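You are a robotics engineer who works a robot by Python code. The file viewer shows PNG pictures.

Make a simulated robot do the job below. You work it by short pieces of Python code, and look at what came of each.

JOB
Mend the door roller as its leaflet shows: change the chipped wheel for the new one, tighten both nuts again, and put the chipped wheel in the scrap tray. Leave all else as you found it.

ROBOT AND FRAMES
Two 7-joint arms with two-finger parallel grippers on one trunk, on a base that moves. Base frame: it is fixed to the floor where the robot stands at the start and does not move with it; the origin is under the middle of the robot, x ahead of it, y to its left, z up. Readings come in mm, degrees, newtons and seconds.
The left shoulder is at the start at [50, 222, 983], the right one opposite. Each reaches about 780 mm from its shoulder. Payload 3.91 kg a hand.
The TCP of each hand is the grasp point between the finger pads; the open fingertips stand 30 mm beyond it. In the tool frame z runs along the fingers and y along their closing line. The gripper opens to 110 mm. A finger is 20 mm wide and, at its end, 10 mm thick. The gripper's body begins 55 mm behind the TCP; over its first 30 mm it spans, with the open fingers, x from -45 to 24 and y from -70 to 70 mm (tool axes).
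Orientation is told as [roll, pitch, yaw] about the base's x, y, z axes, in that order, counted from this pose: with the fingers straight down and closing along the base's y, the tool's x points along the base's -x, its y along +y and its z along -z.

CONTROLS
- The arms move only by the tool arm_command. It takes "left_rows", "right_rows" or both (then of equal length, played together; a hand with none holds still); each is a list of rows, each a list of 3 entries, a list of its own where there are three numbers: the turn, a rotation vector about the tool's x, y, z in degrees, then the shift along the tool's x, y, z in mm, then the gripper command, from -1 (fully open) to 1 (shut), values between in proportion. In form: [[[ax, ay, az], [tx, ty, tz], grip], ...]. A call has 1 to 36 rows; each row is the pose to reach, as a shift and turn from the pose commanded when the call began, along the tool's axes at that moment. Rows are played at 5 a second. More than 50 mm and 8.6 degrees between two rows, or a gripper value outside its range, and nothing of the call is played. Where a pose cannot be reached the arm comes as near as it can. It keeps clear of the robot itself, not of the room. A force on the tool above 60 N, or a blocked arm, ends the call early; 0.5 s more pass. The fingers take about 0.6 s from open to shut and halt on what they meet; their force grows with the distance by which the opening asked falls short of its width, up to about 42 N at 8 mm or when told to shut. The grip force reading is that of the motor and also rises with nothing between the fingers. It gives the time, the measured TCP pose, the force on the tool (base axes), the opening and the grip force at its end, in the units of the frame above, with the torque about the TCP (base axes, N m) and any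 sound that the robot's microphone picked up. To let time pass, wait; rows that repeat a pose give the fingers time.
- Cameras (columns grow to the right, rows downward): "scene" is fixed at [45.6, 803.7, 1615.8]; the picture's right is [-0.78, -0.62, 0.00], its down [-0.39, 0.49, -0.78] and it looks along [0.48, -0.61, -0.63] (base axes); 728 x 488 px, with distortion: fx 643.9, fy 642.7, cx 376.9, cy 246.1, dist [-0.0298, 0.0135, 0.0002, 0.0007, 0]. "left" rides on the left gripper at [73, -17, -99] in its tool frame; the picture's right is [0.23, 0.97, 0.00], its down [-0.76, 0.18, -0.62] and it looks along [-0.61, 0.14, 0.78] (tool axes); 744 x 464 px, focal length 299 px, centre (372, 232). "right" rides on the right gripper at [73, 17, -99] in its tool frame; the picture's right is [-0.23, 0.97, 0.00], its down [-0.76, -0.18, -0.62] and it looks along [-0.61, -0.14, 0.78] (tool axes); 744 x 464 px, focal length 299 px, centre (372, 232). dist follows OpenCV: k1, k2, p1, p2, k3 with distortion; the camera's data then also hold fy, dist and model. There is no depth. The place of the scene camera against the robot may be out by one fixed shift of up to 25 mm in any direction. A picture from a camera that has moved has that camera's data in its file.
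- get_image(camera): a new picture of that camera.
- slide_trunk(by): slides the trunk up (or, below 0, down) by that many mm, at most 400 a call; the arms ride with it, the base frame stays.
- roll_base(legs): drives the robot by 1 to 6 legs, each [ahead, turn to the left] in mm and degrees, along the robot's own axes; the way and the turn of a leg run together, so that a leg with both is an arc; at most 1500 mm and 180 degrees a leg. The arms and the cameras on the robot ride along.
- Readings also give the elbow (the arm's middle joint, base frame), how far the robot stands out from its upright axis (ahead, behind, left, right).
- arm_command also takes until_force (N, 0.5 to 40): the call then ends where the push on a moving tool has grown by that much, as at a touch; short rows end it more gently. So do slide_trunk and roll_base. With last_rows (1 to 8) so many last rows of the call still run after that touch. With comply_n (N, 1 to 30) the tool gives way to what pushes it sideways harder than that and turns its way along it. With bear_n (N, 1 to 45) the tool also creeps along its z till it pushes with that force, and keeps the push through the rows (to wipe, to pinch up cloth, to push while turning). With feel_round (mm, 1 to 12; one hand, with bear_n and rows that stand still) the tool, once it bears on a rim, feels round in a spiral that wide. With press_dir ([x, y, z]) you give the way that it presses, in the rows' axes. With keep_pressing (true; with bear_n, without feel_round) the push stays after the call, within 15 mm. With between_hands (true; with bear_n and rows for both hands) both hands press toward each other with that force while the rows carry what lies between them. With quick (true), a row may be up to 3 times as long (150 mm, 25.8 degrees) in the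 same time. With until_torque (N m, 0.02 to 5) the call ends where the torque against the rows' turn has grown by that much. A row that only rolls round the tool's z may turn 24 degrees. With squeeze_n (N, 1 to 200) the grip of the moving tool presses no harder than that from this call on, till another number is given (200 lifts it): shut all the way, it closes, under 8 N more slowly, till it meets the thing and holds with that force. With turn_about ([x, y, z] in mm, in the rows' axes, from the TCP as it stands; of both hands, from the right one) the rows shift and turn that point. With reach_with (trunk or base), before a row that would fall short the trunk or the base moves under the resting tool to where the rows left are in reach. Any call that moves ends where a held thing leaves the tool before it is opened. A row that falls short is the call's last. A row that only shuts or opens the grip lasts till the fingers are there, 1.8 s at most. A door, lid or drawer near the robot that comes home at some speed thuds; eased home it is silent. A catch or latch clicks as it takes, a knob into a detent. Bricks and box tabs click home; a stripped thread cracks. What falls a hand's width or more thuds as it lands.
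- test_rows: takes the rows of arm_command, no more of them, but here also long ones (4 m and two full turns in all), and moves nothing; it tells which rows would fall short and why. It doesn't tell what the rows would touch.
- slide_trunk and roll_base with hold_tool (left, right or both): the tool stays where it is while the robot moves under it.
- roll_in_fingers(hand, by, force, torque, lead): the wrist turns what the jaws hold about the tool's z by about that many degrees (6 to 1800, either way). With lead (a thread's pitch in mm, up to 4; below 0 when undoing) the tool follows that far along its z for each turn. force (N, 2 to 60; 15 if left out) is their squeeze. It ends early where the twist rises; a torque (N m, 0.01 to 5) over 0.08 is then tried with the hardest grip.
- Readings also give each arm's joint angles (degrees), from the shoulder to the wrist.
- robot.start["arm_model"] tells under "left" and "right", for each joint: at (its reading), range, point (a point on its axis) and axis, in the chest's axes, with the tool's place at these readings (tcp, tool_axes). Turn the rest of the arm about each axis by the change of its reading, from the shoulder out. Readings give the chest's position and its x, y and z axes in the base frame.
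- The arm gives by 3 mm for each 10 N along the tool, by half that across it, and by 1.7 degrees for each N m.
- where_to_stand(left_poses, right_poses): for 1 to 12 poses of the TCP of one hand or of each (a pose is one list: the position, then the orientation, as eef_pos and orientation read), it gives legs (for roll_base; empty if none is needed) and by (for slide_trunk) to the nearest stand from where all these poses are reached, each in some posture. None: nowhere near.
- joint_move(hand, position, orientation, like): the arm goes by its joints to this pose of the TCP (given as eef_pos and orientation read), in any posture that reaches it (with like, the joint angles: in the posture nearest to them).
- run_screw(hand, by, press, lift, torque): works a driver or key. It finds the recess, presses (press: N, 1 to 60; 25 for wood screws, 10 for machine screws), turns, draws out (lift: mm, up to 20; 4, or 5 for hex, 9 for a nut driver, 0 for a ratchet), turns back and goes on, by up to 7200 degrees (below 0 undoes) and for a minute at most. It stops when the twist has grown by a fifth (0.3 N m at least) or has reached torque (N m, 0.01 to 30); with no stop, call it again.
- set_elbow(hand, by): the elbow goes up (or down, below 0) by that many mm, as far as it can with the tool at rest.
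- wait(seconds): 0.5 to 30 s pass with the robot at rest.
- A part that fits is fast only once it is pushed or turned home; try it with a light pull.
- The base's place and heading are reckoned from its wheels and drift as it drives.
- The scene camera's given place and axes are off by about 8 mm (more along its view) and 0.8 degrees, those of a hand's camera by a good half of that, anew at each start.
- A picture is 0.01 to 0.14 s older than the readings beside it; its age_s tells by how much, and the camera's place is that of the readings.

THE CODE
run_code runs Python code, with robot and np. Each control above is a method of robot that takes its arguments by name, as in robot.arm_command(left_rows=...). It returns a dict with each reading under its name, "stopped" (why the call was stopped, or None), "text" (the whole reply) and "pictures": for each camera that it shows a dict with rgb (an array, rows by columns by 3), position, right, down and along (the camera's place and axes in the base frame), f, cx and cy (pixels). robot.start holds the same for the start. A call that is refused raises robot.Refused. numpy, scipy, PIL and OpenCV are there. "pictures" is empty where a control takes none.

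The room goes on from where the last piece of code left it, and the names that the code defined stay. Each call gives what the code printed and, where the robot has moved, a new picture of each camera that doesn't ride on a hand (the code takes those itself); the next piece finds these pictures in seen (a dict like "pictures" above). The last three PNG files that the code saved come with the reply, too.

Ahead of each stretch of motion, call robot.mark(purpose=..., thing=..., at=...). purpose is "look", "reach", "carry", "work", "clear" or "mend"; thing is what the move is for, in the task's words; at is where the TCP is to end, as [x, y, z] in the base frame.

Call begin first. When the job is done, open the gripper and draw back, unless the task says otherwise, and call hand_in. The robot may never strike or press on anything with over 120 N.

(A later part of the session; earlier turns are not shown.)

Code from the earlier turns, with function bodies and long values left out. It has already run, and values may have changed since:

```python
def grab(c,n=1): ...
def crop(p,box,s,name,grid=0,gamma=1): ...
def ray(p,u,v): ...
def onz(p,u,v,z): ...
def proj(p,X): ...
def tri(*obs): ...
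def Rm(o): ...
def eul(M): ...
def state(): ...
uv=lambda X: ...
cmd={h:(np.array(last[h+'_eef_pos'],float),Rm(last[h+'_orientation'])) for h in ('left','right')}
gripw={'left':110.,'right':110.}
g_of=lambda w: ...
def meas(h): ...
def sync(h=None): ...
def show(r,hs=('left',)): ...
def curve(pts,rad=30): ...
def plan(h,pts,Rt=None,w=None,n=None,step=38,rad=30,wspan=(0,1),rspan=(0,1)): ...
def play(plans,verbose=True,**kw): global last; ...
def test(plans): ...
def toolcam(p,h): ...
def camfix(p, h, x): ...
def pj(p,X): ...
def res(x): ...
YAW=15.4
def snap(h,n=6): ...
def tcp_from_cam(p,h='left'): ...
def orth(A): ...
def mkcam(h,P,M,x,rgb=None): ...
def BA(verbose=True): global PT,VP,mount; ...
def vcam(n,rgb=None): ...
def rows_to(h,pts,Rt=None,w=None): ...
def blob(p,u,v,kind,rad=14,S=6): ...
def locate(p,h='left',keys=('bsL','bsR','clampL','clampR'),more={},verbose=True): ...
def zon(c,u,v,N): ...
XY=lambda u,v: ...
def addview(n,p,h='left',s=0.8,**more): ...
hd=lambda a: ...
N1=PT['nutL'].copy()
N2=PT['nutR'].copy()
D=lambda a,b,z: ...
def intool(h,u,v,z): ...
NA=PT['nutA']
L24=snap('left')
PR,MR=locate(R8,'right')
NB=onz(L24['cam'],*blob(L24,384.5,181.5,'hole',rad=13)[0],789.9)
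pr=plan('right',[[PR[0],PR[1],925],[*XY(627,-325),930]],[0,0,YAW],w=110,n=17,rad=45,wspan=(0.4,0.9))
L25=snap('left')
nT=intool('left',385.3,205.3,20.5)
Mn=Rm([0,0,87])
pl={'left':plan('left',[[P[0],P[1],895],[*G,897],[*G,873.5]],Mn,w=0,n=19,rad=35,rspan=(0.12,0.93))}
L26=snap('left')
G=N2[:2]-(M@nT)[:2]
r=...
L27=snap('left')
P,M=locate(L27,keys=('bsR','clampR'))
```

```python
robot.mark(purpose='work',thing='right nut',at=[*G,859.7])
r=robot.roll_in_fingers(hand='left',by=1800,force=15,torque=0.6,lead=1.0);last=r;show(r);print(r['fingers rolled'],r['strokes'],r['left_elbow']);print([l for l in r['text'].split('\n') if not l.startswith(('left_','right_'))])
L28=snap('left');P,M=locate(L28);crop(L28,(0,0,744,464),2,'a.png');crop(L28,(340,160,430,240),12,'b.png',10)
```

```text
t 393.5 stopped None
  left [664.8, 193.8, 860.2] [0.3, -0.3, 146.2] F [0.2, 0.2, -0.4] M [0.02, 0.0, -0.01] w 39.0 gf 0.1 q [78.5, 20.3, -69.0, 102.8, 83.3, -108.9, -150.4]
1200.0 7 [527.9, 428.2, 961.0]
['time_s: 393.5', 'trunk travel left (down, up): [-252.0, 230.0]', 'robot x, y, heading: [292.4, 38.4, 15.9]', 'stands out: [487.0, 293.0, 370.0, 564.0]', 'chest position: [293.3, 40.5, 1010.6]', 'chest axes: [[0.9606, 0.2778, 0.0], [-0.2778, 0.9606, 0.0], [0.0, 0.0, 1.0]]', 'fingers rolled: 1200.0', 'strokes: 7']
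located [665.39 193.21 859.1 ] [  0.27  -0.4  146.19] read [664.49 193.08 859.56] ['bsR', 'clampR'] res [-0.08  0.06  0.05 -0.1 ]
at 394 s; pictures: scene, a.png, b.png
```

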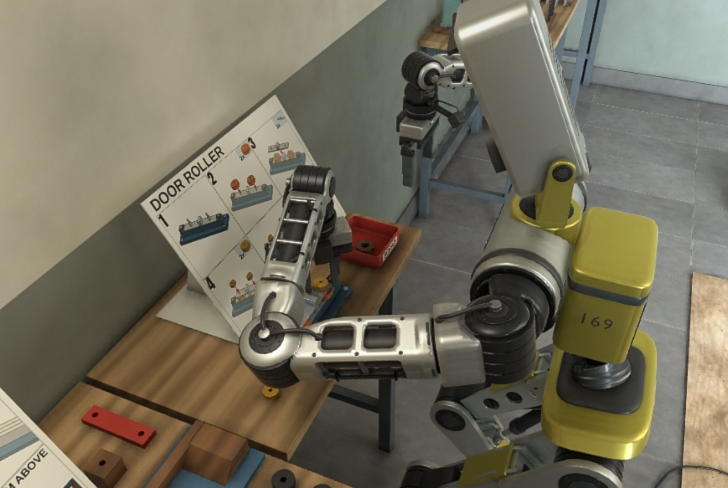

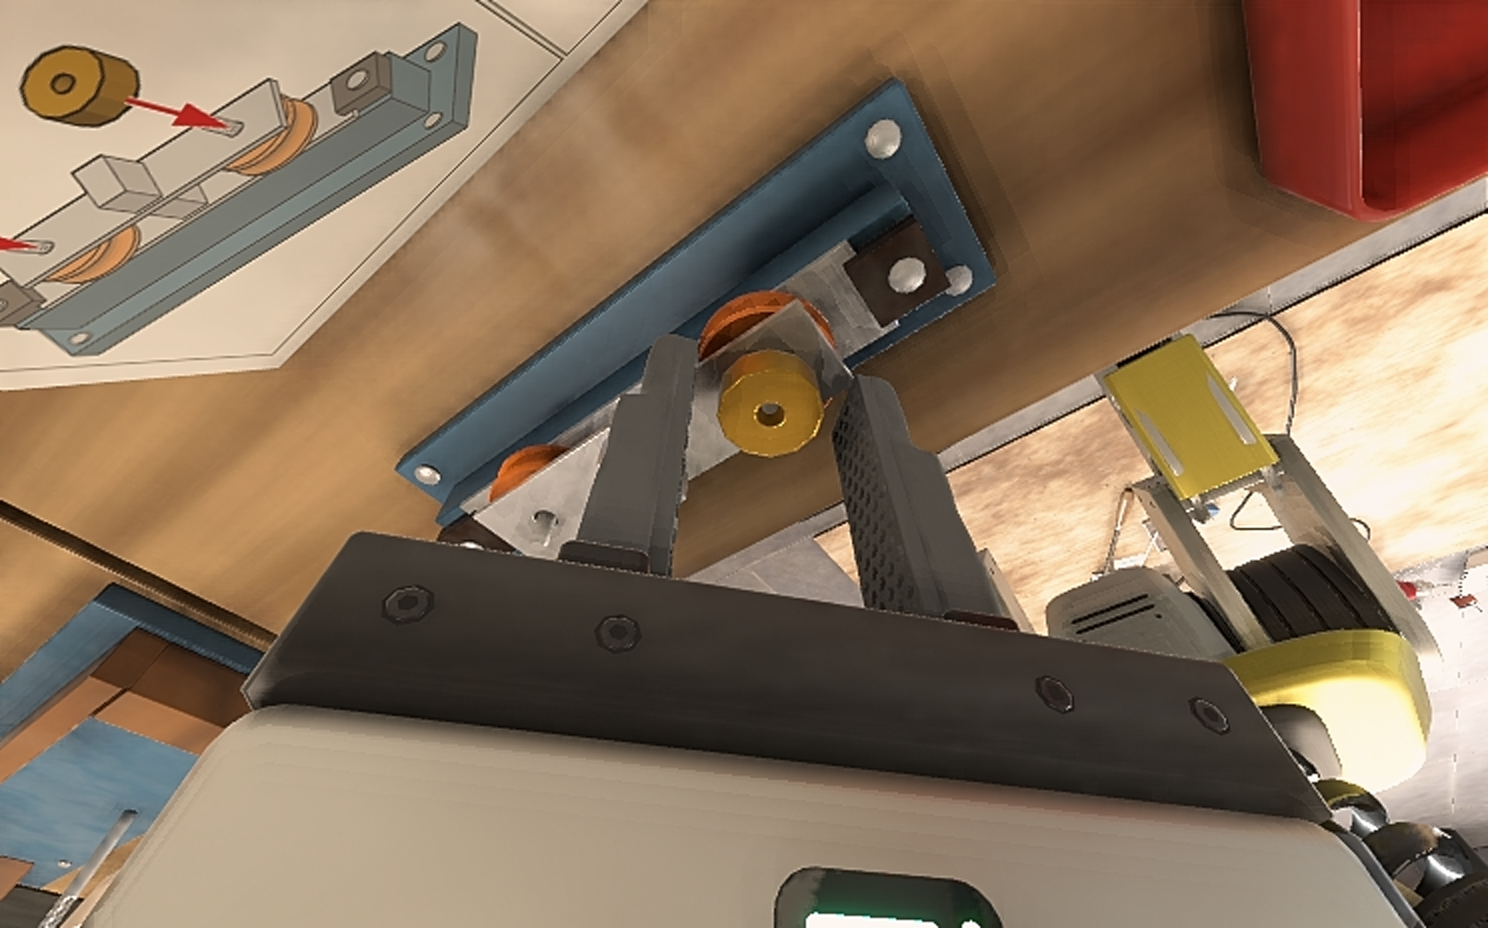

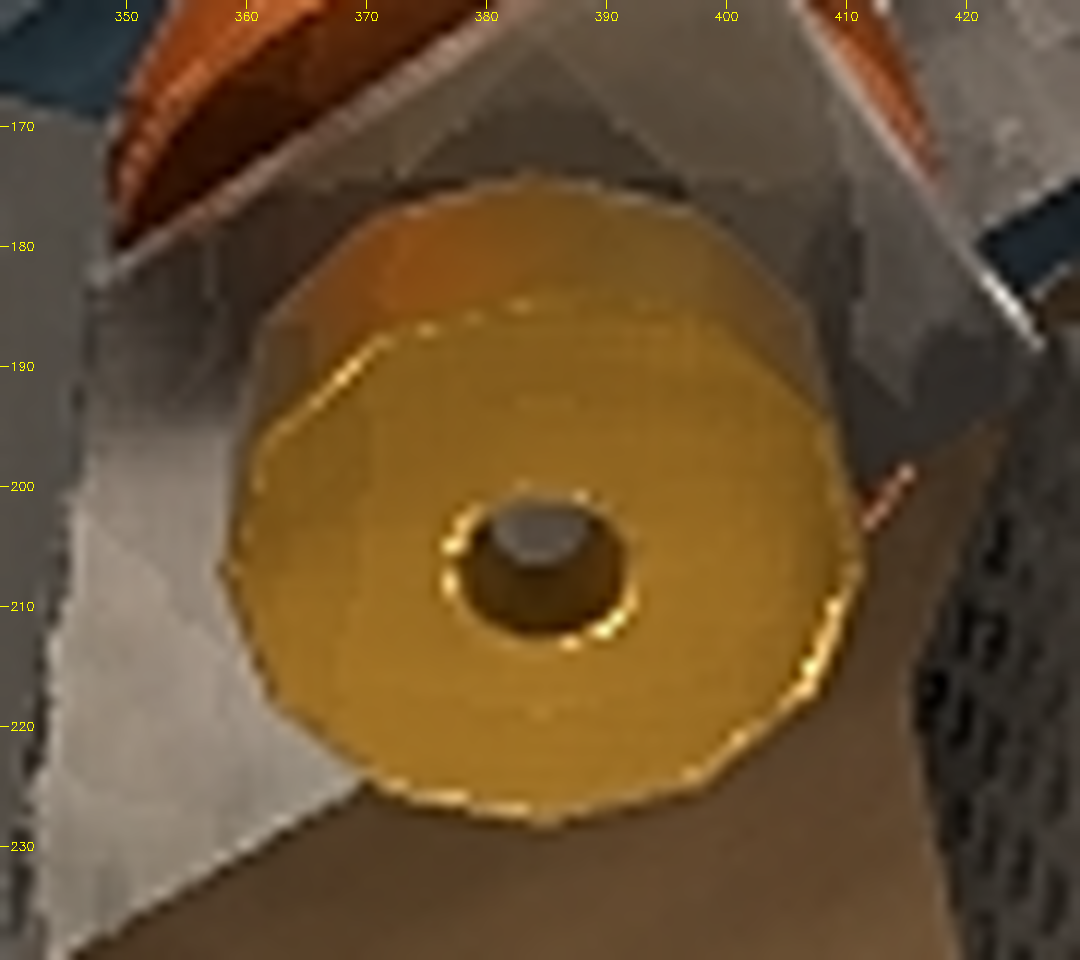

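```python
print(zon(L28['cam'],384.6,206.8,N2))
robot.mark(purpose='work',thing='right nut',at=[*G,858.5])
r=robot.roll_in_fingers(hand='left',by=900,force=15,torque=0.6,lead=0.6);last=r;show(r);print(r['fingers rolled'],r['strokes'],r['left_elbow']);print([l for l in r['text'].split('\n') if not l.startswith(('left_','right_'))])
L29=snap('left');P,M=locate(L29);crop(L29,(0,0,744,464),2,'a.png');crop(L29,(340,160,430,240),12,'b.png',10)
```

```text
[665.17 193.29 839.61]
t 445.1 stopped it turns too hard, or the strokes slip, at about 0.33 N m
  left [664.7, 192.0, 858.3] [-0.2, -0.8, -131.1] F [-0.1, 1.0, 0.1] M [0.02, 0.0, 0.01] w 39.4 gf 0.1 q [75.0, 19.1, -65.1, 102.8, 80.7, -112.0, -68.3]
431.0 6 [524.7, 421.9, 942.1]
['time_s: 445.1', 'trunk travel left (down, up): [-252.0, 230.0]', 'robot x, y, heading: [292.4, 38.4, 15.9]', 'stands out: [478.0, 293.0, 366.0, 564.0]', 'chest position: [293.3, 40.5, 1010.6]', 'chest axes: [[0.9606, 0.2778, 0.0], [-0.2778, 0.9606, 0.0], [0.0, 0.0, 1.0]]', 'fingers rolled: 431.0', 'strokes: 6', 'stopped: it turns too hard, or the strokes slip, at about 0.33 N m']
located [664.73 191.71 857.52] [  -0.25   -0.91 -131.11] read [664.73 191.71 857.52] [] res []
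at 445 s; pictures: scene, a.png, b.png
```

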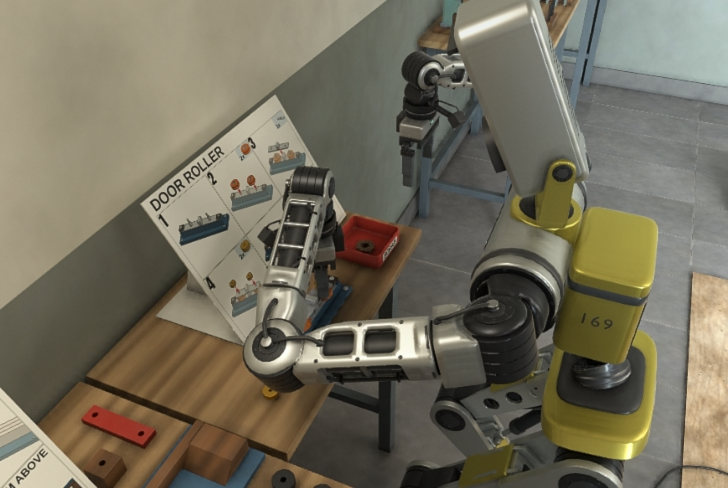

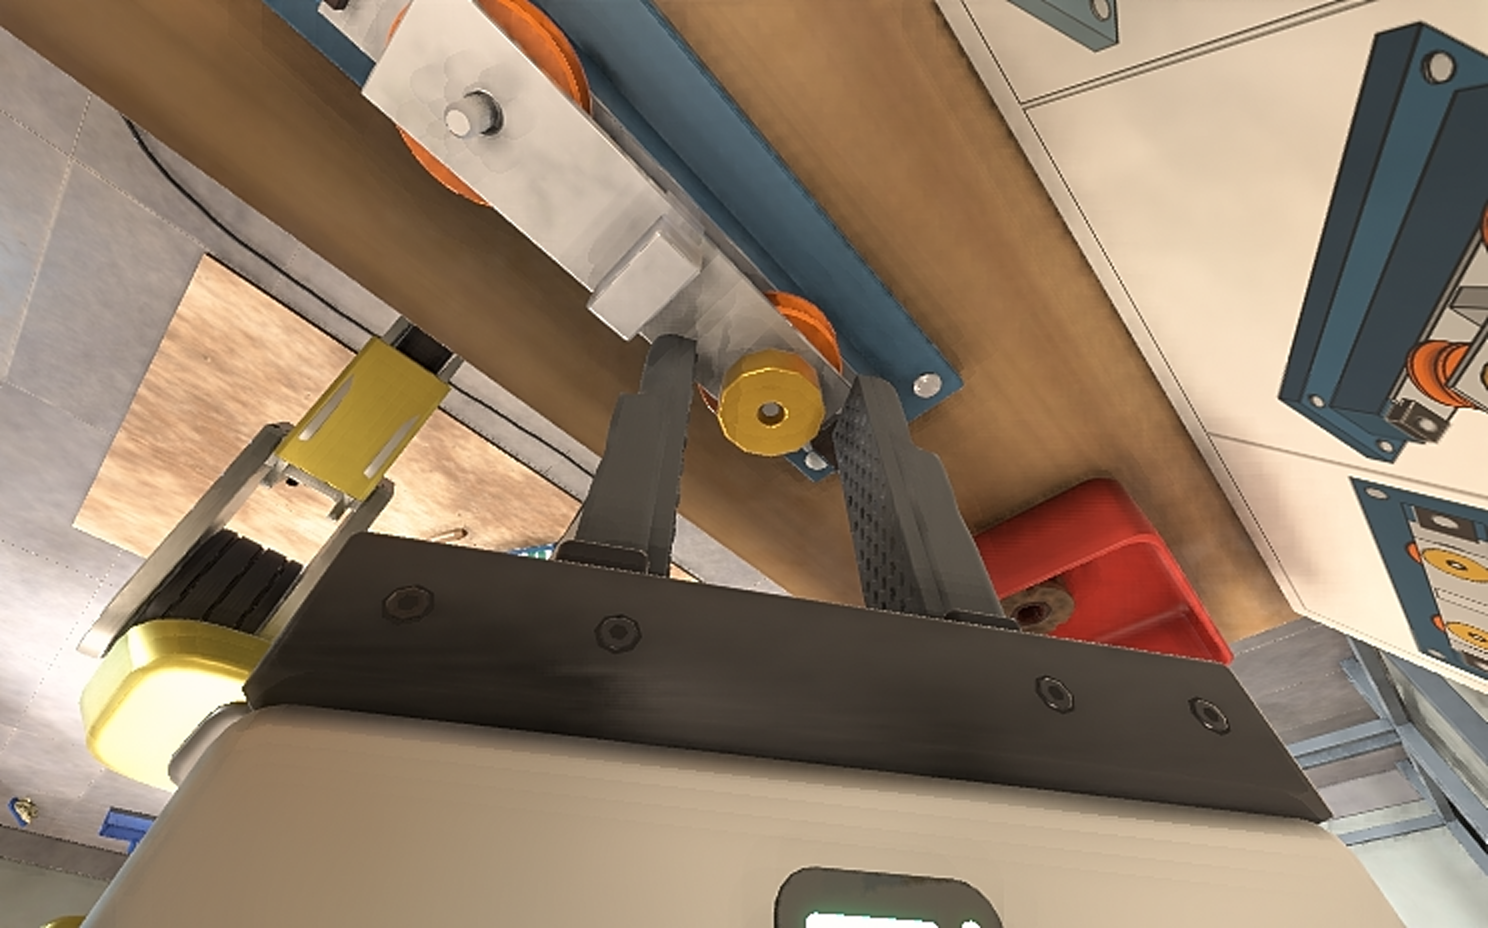

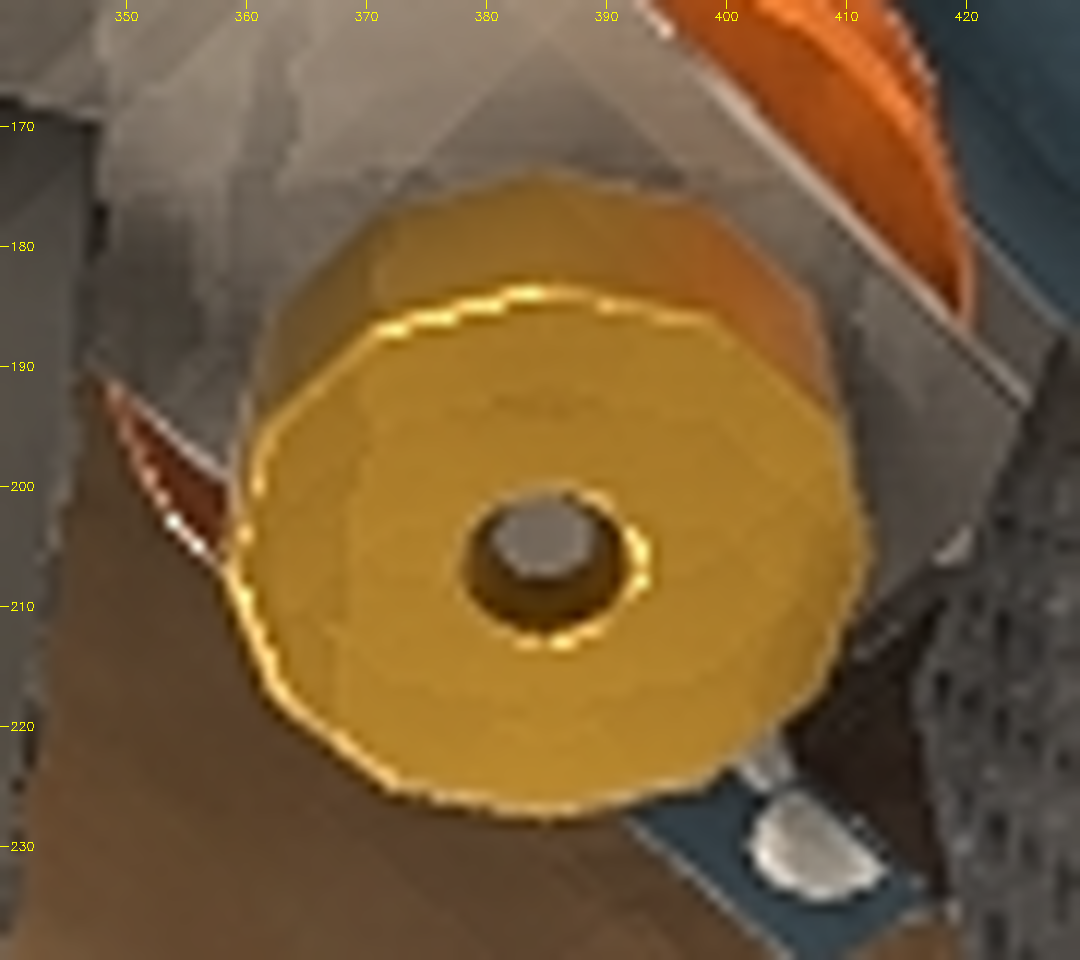

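```python
P,M=locate(L29,keys=(),more={'stud1':(228.6,62),'nutR':(385,206.4)})
print(M.T@(N2-P))
def lastturn(N,thing,deg=24,tq=0.5):
    P,M=cmd['left'];yaw=eul(M)[2]
    robot.mark(purpose='work',thing=thing,at=[*N[:2],859.3])
    r=play({'left':rows_to('left',[[*N[:2],859.3]]*2,[0,0,yaw],w=[32,0])},squeeze_n=200)
    a=snap('left',3)
    rows=[[[0,0,float(d)],[0,0,0],1.0] for d in np.arange(1.5,deg+.1,1.5)]
    global last
    r=robot.arm_command(left_rows=rows,until_torque=tq);last=r;show(r);print([l for l in r['text'].split('\n') if 'sound' in l or 'heard' in l])
    b=snap('left',3);return a,b
cmd['left']=(P,M)
a,b=lastturn(N2,'right nut')
crop(a,(340,160,430,240),12,'a.png',10);crop(b,(340,160,430,240),12,'b.png',10)
```

```text
located [665.41 193.58 858.49] [  -0.23   -0.92 -131.17] read [664.73 191.71 857.52] ['stud1', 'nutR'] res [ 0.11 -0.29 -0.15  0.44]
[ 0.03  0.05 19.31]
t 445.8 stopped None
  left [664.5, 192.5, 859.4] [-0.2, 0.1, -131.1] F [0.3, -0.9, -0.1] M [0.0, 0.02, -0.01] w 24.3 gf 42.2 q [76.9, 19.6, -66.9, 103.3, 81.6, -110.8, -67.5]
t 452.5 stopped None
  left [664.4, 192.9, 859.3] [0.0, 0.2, -154.7] F [0.2, 0.7, -0.2] M [-0.08, -0.04, 0.34] w 24.4 gf 42.1 q [87.3, 22.8, -79.6, 103.6, 89.6, -99.7, -90.2]
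[]
at 453 s; pictures: scene, a.png, b.png
```

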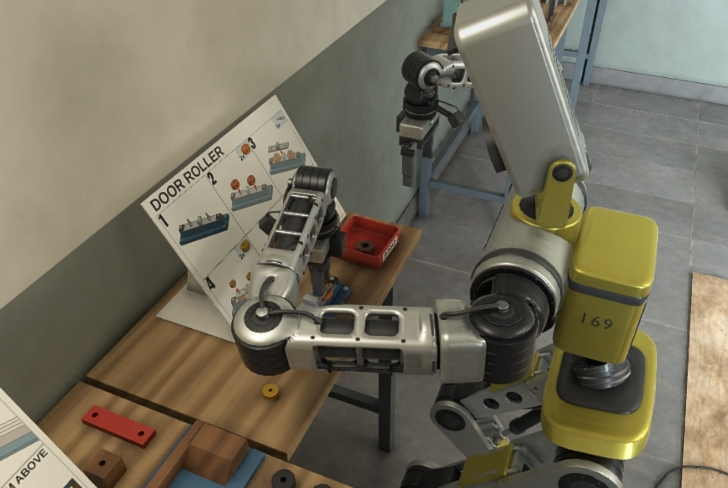

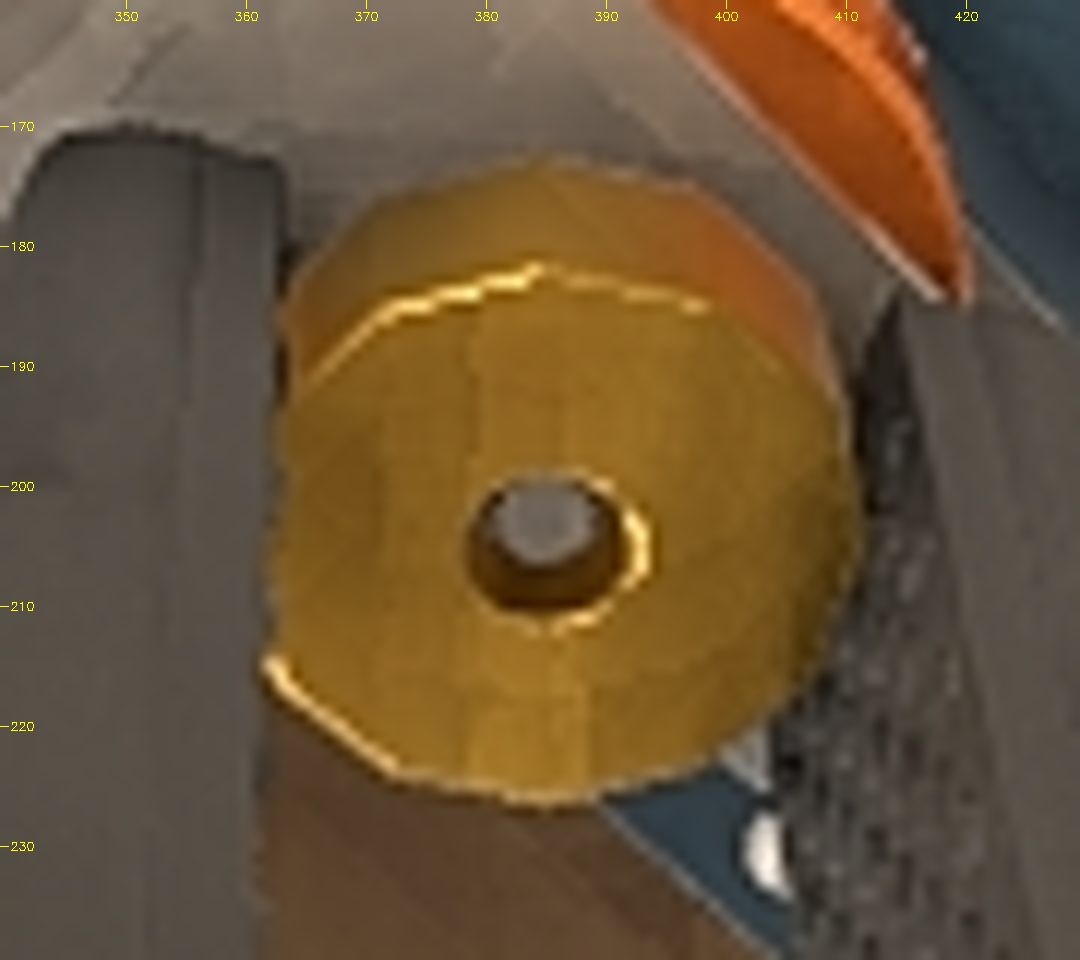

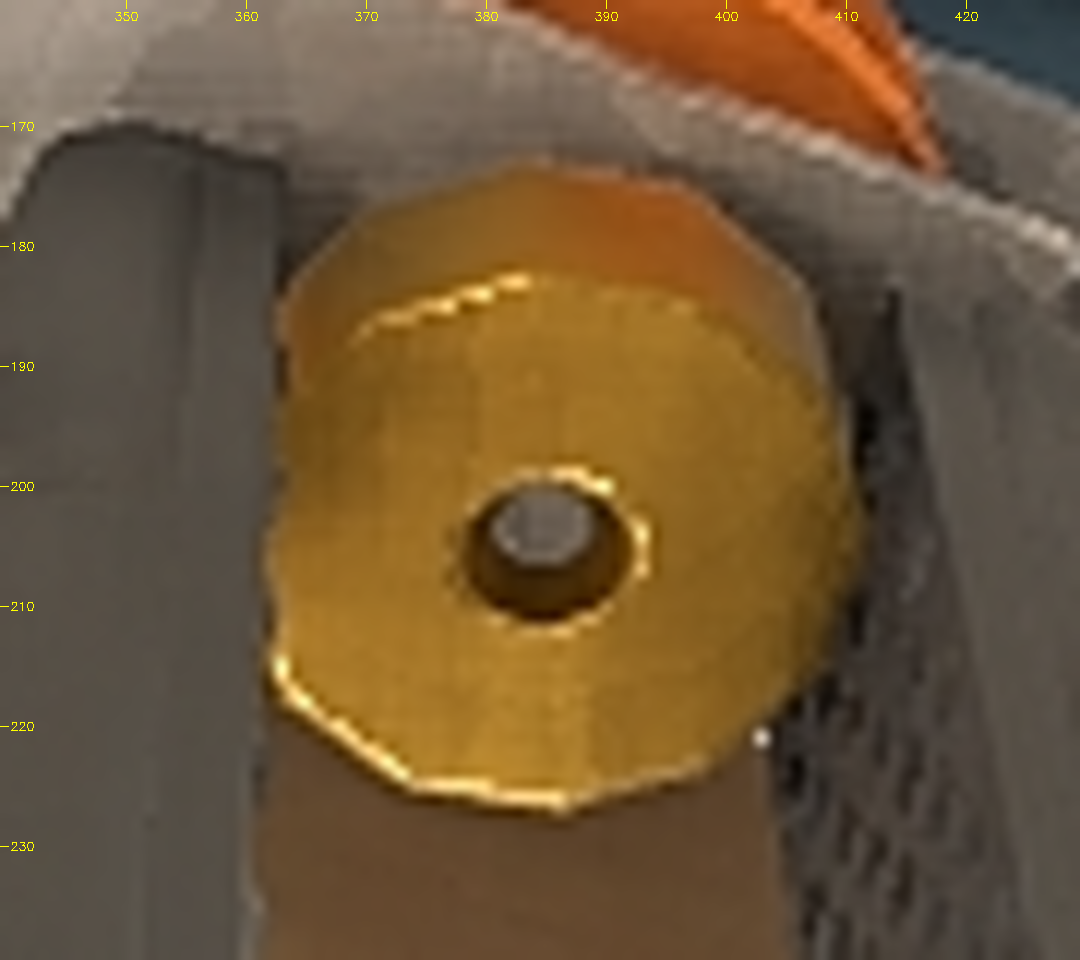

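```python
robot.mark(purpose='work',thing='right nut',at=[*N2[:2],859.3])
rows=[[[0,0,float(d)],[0,0,0],1.0] for d in np.arange(2,20.1,2)]
r=robot.arm_command(left_rows=rows,until_torque=0.15);last=r;show(r);print(r['text'][-500:])
b2=snap('left',3);crop(b2,(340,160,430,240),12,'b.png',10)
```

```text
t 455.5 stopped None
  left [664.1, 193.5, 858.4] [-0.2, 0.0, -174.4] F [0.1, 0.3, 0.1] M [0.04, 0.01, 0.44] w 24.3 gf 42.2 q [87.1, 22.7, -79.3, 103.5, 89.5, -100.1, -109.9]
.3]
right_moment: [-0.01, -0.03, 0.0]
right_gripper_width: 110.2
right_grasp_force: 0.0
right_joint angles: [116.4, 72.7, -95.6, 124.0, -72.4, 102.0, -126.6]
right_elbow: [577.1, -400.5, 1057.0]
left joints allow a turn about the tool's z of: [60.0, -280.0]
trunk travel left (down, up): [-252.0, 230.0]
robot x, y, heading: [292.4, 38.4, 15.9]
stands out: [500.0, 293.0, 377.0, 564.0]
chest position: [293.8, 40.4, 1010.1]
chest axes: [[0.9606, 0.2778, 0.0], [-0.2778, 0.9606, 0.0], [0.0, 0.0, 1.0]]
at 455 s; pictures: scene, b.png
```

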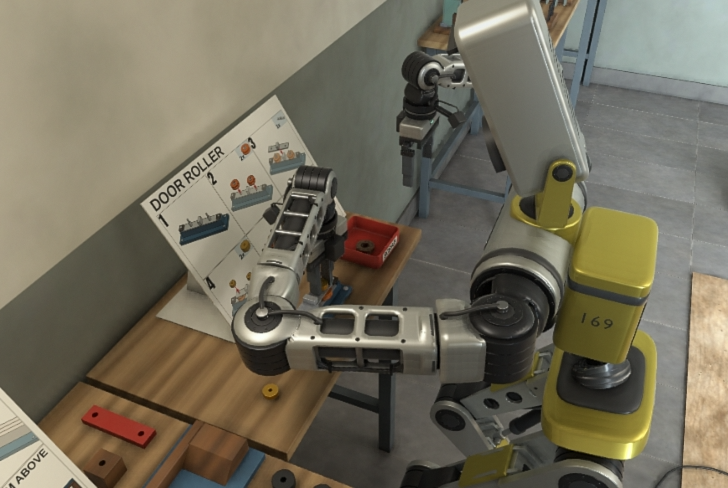

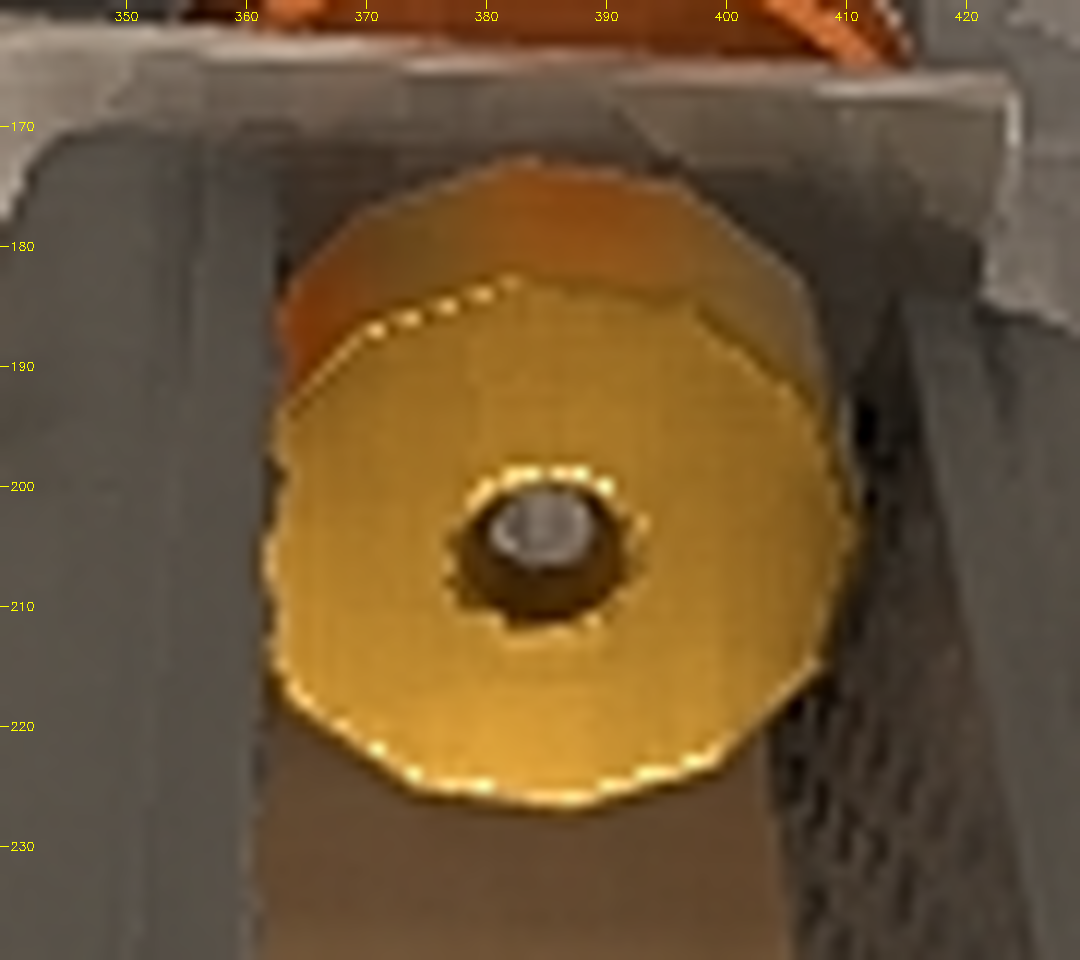

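```python
rows=[[[0,0,float(d)],[0,0,0],1.0] for d in np.arange(2,12.1,2)]
r=robot.arm_command(left_rows=rows,until_torque=0.12);last=r;show(r);print([l for l in r['text'].split('\n') if not l.startswith(('left_','right_'))])
L30=snap('left',4);P,M=locate(L30,keys=('clampL','clampR'),more={'nutR':blob(L30,385,205.3,'hole')[0]})
crop(L30,(0,0,744,464),2,'a.png')
```

```text
t 458.0 stopped None
  left [664.3, 193.6, 858.4] [-0.2, 0.1, 173.8] F [1.8, 1.6, 0.5] M [0.0, -0.03, 0.44] w 24.4 gf 42.2 q [86.9, 22.7, -79.1, 103.5, 89.3, -100.3, -121.8]
['time_s: 458.0', "left joints allow a turn about the tool's z of: [40.0, -290.0]", 'trunk travel left (down, up): [-252.0, 230.0]', 'robot x, y, heading: [292.4, 38.5, 15.9]', 'stands out: [497.0, 293.0, 377.0, 564.0]', 'chest position: [293.9, 40.6, 1010.1]', 'chest axes: [[0.9606, 0.2778, -0.0002], [-0.2778, 0.9606, -0.0001], [0.0002, 0.0001, 1.0]]']
located [665.02 193.28 858.66] [ -0.19   0.04 173.85] read [664.31 193.06 858.11] ['clampL', 'clampR', 'nutR'] res [ 0.01 -0.04  0.08 -0.41 -0.09  0.39]
at 458 s; pictures: scene, a.png
```

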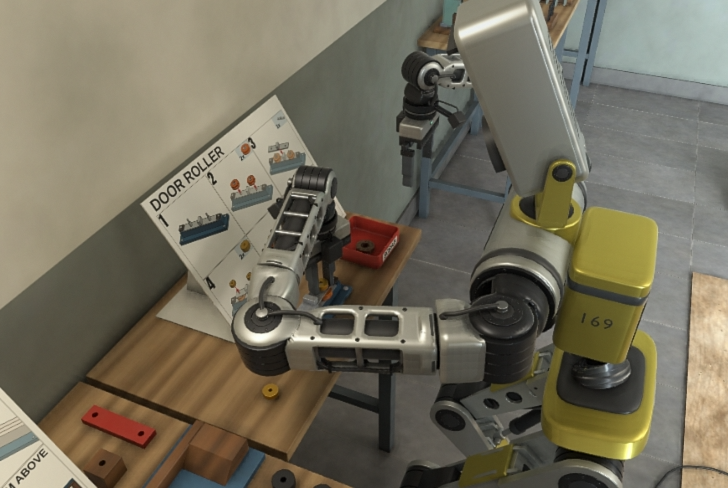

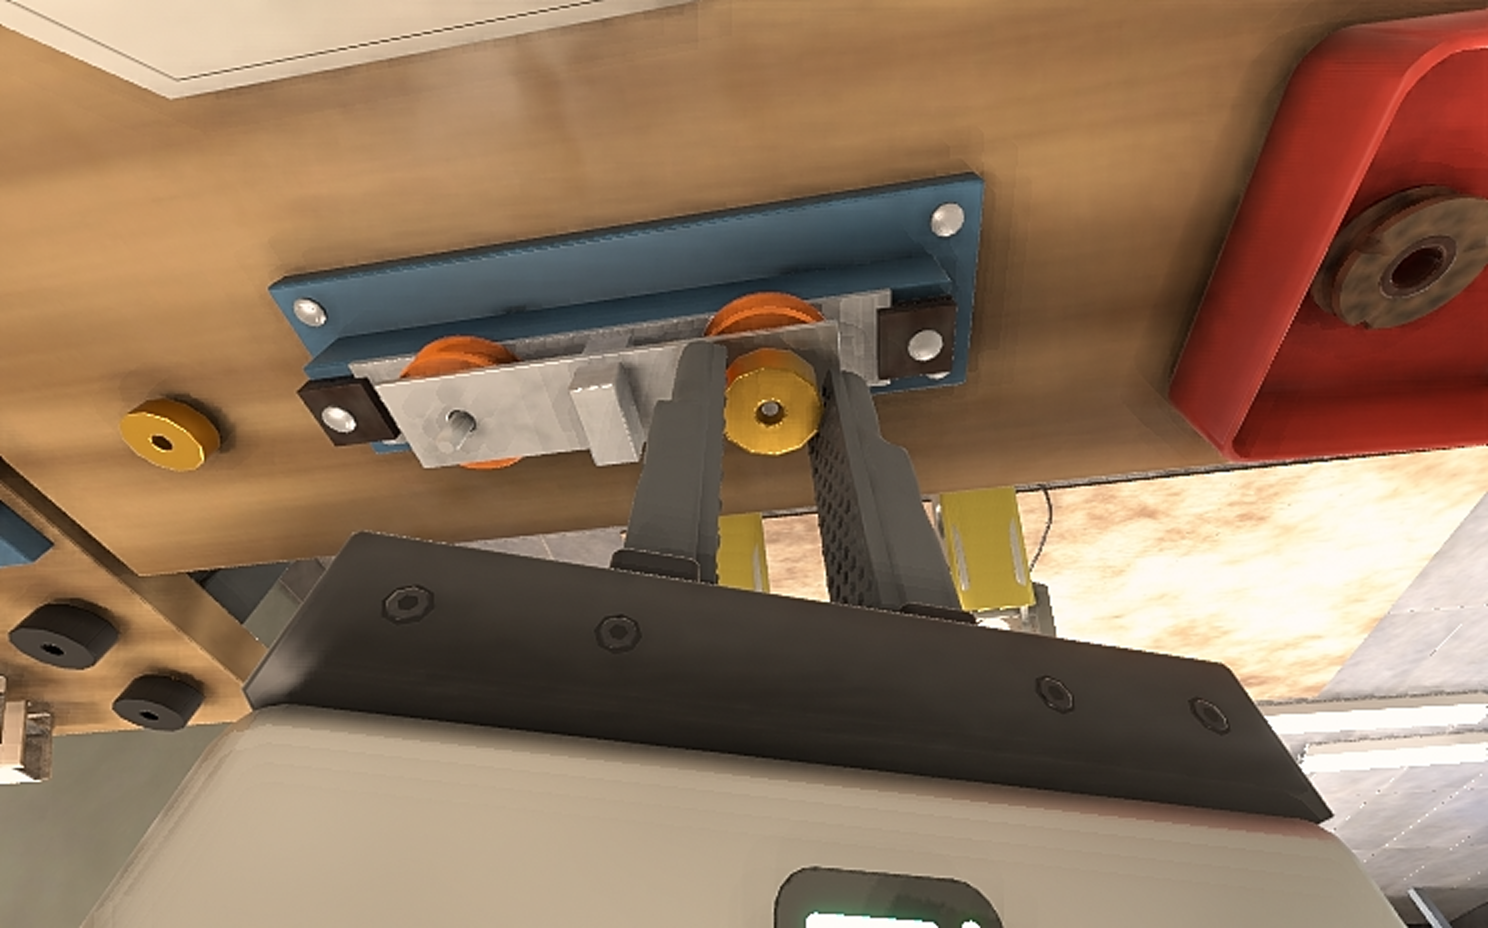

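```python
cmd['left']=(P,M);gripw['left']=0;YA=YAW-60
robot.mark(purpose='clear',thing='right nut',at=[P[0],P[1],890])
r=play({'left':rows_to('left',[P],w=38)},verbose=False)
robot.mark(purpose='reach',thing='left nut',at=[*NA[:2],832])
pl={'left':plan('left',[[P[0],P[1],897],[*NA[:2],895],[*NA[:2],832]],[0,0,YA],w=38,n=26,rad=35)};print(pl['left'][0][-1])
r=play(pl)
L31=snap('left');P,M=locate(L31,keys=('bsL','clampL'));crop(L31,(0,0,744,464),2,'a.png')
q=blob(L31,*pj(L31['cam'],NA),'hole',rad=13);print(q,onz(L31['cam'],*q[0],789.9),NA)
```

```text
[[-0.03652130394421422, -0.25276228773146886, -141.54679127331272], [-91.64392699733173, -195.84989220972824, 27.253367057998037], 0.3090909090909091]
t 464.2 stopped None
  left [598.3, 397.5, 833.3] [-0.2, -0.1, -45.6] F [-0.3, 0.0, 0.9] M [0.02, 0.0, 0.01] w 38.4 gf 0.1 q [91.1, 62.6, -88.7, 115.8, 91.8, -91.8, -8.6]
located [598.65 397.23 832.45] [ -0.26  -0.17 -45.64] read [598.42 397.31 832.26] ['bsL'] res [0.   0.02]
((379.48, 178.03), np.float64(6.0)) [595.02 396.73 789.9 ] [594.9 397.9 789.9]
at 464 s; pictures: scene, a.png
```

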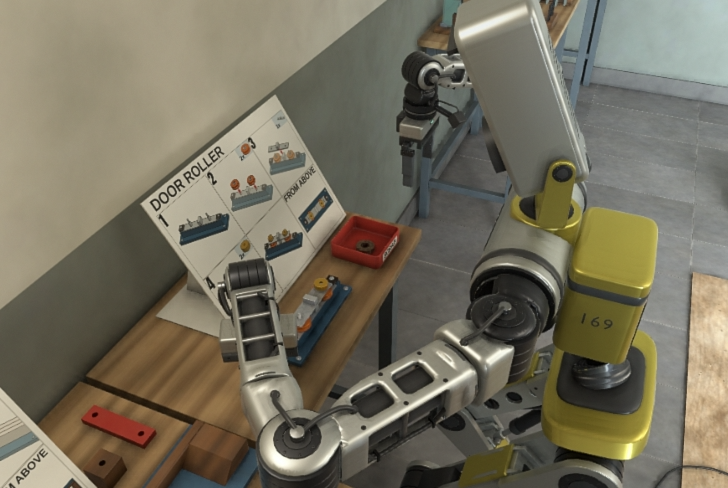

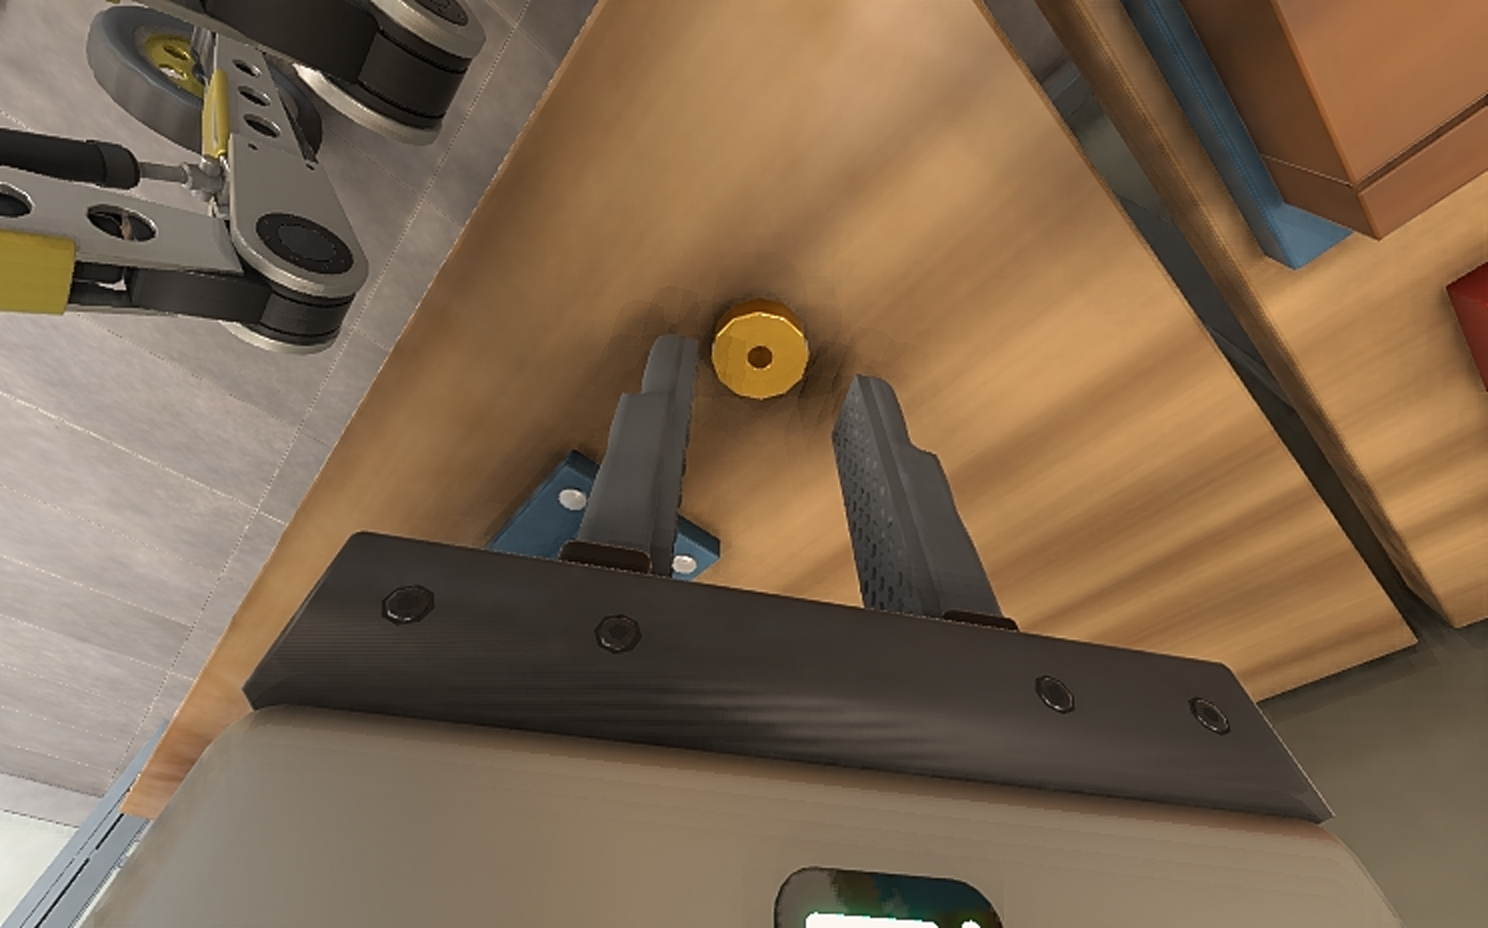

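```python
cmd['left']=(P,M);NA2=onz(L31['cam'],*q[0],789.9)
robot.mark(purpose='reach',thing='left nut',at=[*NA2[:2],811])
pl=plan('left',[[*NA2[:2],825],[*NA2[:2],811]],[0,0,YA],w=34,n=4,rad=5)
pl[0].append([pl[0][-1][0],pl[0][-1][1],g_of(32)]);pl[0].append([pl[0][-1][0],pl[0][-1][1],1.0]);pl=(pl[0],(pl[1][0],pl[1][1],0))
r=play({'left':pl},squeeze_n=18)
L32=snap('left');print(tcp_from_cam(L32));crop(L32,(340,160,430,240),12,'a.png',10)
ax=(PT['clampL']-PT['clampR']);ax/=np.linalg.norm(ax);nrm=np.array([ax[1],-ax[0],0])
for k in ('bsL','bsR'): PT[k+'2']=PT[k]-2*((PT[k]-PT['clampL'])@nrm)*nrm
for yaw in (45,60,75,96):
    c=mkcam('left',np.r_[N1[:2],873],Rm([0,0,yaw]),mount['left']);print(yaw,{k:pj(c,PT[k]).round() for k in ('bsL','bsL2','bsR','bsR2','clampL','clampR','nutR')})
```

```text
t 466.7 stopped None
  left [595.7, 396.5, 812.5] [0.1, 0.2, -44.8] F [0.4, -0.4, 0.3] M [0.02, -0.02, -0.01] w 24.7 gf 15.9 q [88.5, 62.9, -89.9, 116.7, 88.7, -89.5, -7.2]
(array([595.81, 397.11, 810.21]), array([  0.05,   0.17, -44.85]))
45 {'bsL': array([460., 178.]), 'bsL2': array([411., 218.]), 'bsR': array([185., -97.]), 'bsR2': array([149.,   4.]), 'clampL': array([430., 211.]), 'clampR': array([158., -23.]), 'nutR': array([233.,  68.])}
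60 {'bsL': array([448., 194.]), 'bsL2': array([391., 222.]), 'bsR': array([ 248., -166.]), 'bsR2': array([174., -75.]), 'clampL': array([416., 220.]), 'clampR': array([ 202., -100.]), 'nutR': array([268.,  25.])}
75 {'bsL': array([432., 208.]), 'bsL2': array([372., 222.]), 'bsR': array([ 338., -209.]), 'bsR2': array([ 228., -149.]), 'clampL': array([400., 225.]), 'clampR': array([ 278., -162.]), 'nutR': array([319.,  -6.])}
96 {'bsL': array([406., 219.]), 'bsL2': array([345., 216.]), 'bsR': array([ 475., -198.]), 'bsR2': array([ 350., -211.]), 'clampL': array([377., 227.]), 'clampR': array([ 417., -189.]), 'nutR': array([406., -20.])}
at 467 s; pictures: scene, a.png
```

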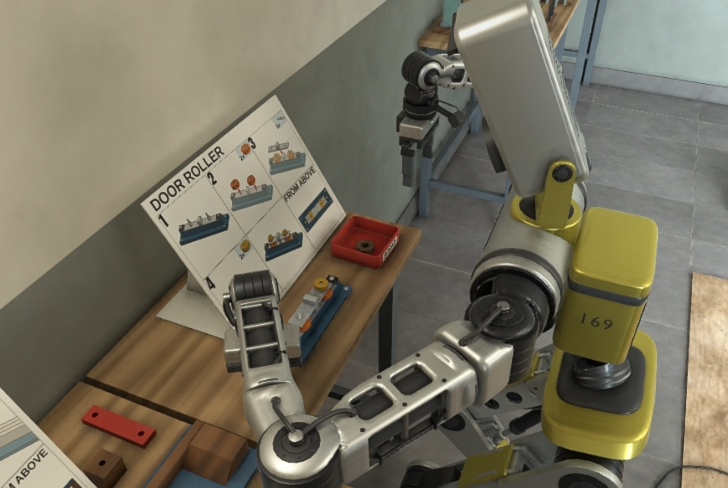

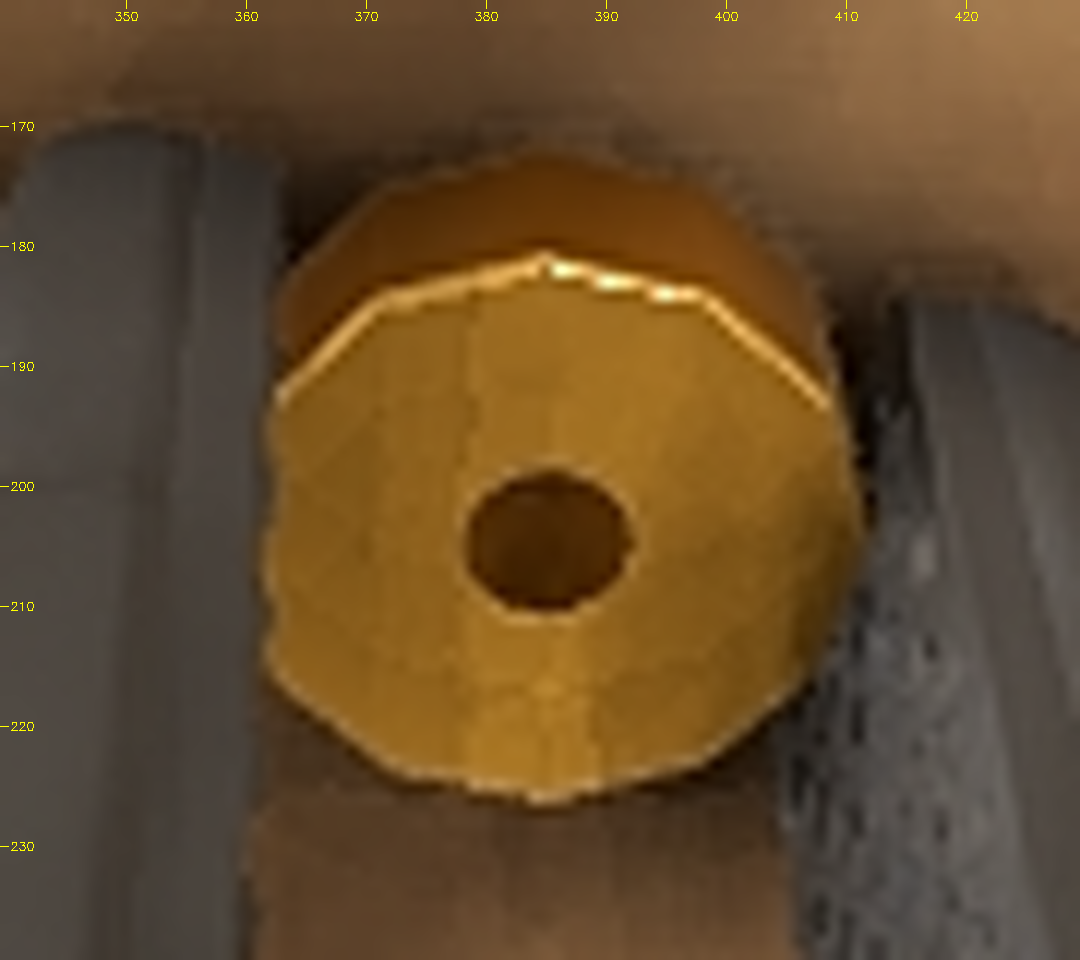

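```python
nT=intool('left',385.2,204.5,21.0);print(nT)
Mn=Rm([0,0,45]);G=N1[:2]-(Mn@nT)[:2];P=cmd['left'][0]
robot.mark(purpose='carry',thing='left nut',at=[*G,874])
r=play({'left':plan('left',[[P[0],P[1],893],[*G,895],[*G,874]],Mn,w=0,n=18,rad=32,rspan=(0.03,1))})
L33=snap('left');c=mkcam('left',*L33['pose'],mount['left'])
q=blob(L33,*pj(c,N2),'hole',rad=19);print(q)
P,M=locate(L33,keys=('bsL',),more={'nutR':q[0]});crop(L33,(0,0,744,464),2,'a.png');crop(L33,(190,30,280,110),12,'b.png',10);print(P+M@nT,N1)
```

```text
[ 0.29  0.21 21.  ]
t 470.6 stopped None
  left [644.2, 274.2, 874.4] [0.2, -0.1, 44.9] F [0.1, 0.1, -0.5] M [-0.02, -0.01, 0.0] w 24.7 gf 16.0 q [96.4, 38.7, -87.4, 110.2, 96.9, -94.6, 100.7]
((234.51, 68.05), np.float64(8.5))
located [643.39 273.25 873.22] [ 0.19 -0.14 45.02] read [642.96 274.36 873.12] ['bsL', 'nutR'] res [ 0.03 -0.1  -0.05  0.04]
[643.02 273.27 852.22] [643.06 273.75 839.2 ]
at 471 s; pictures: scene, a.png, b.png
```

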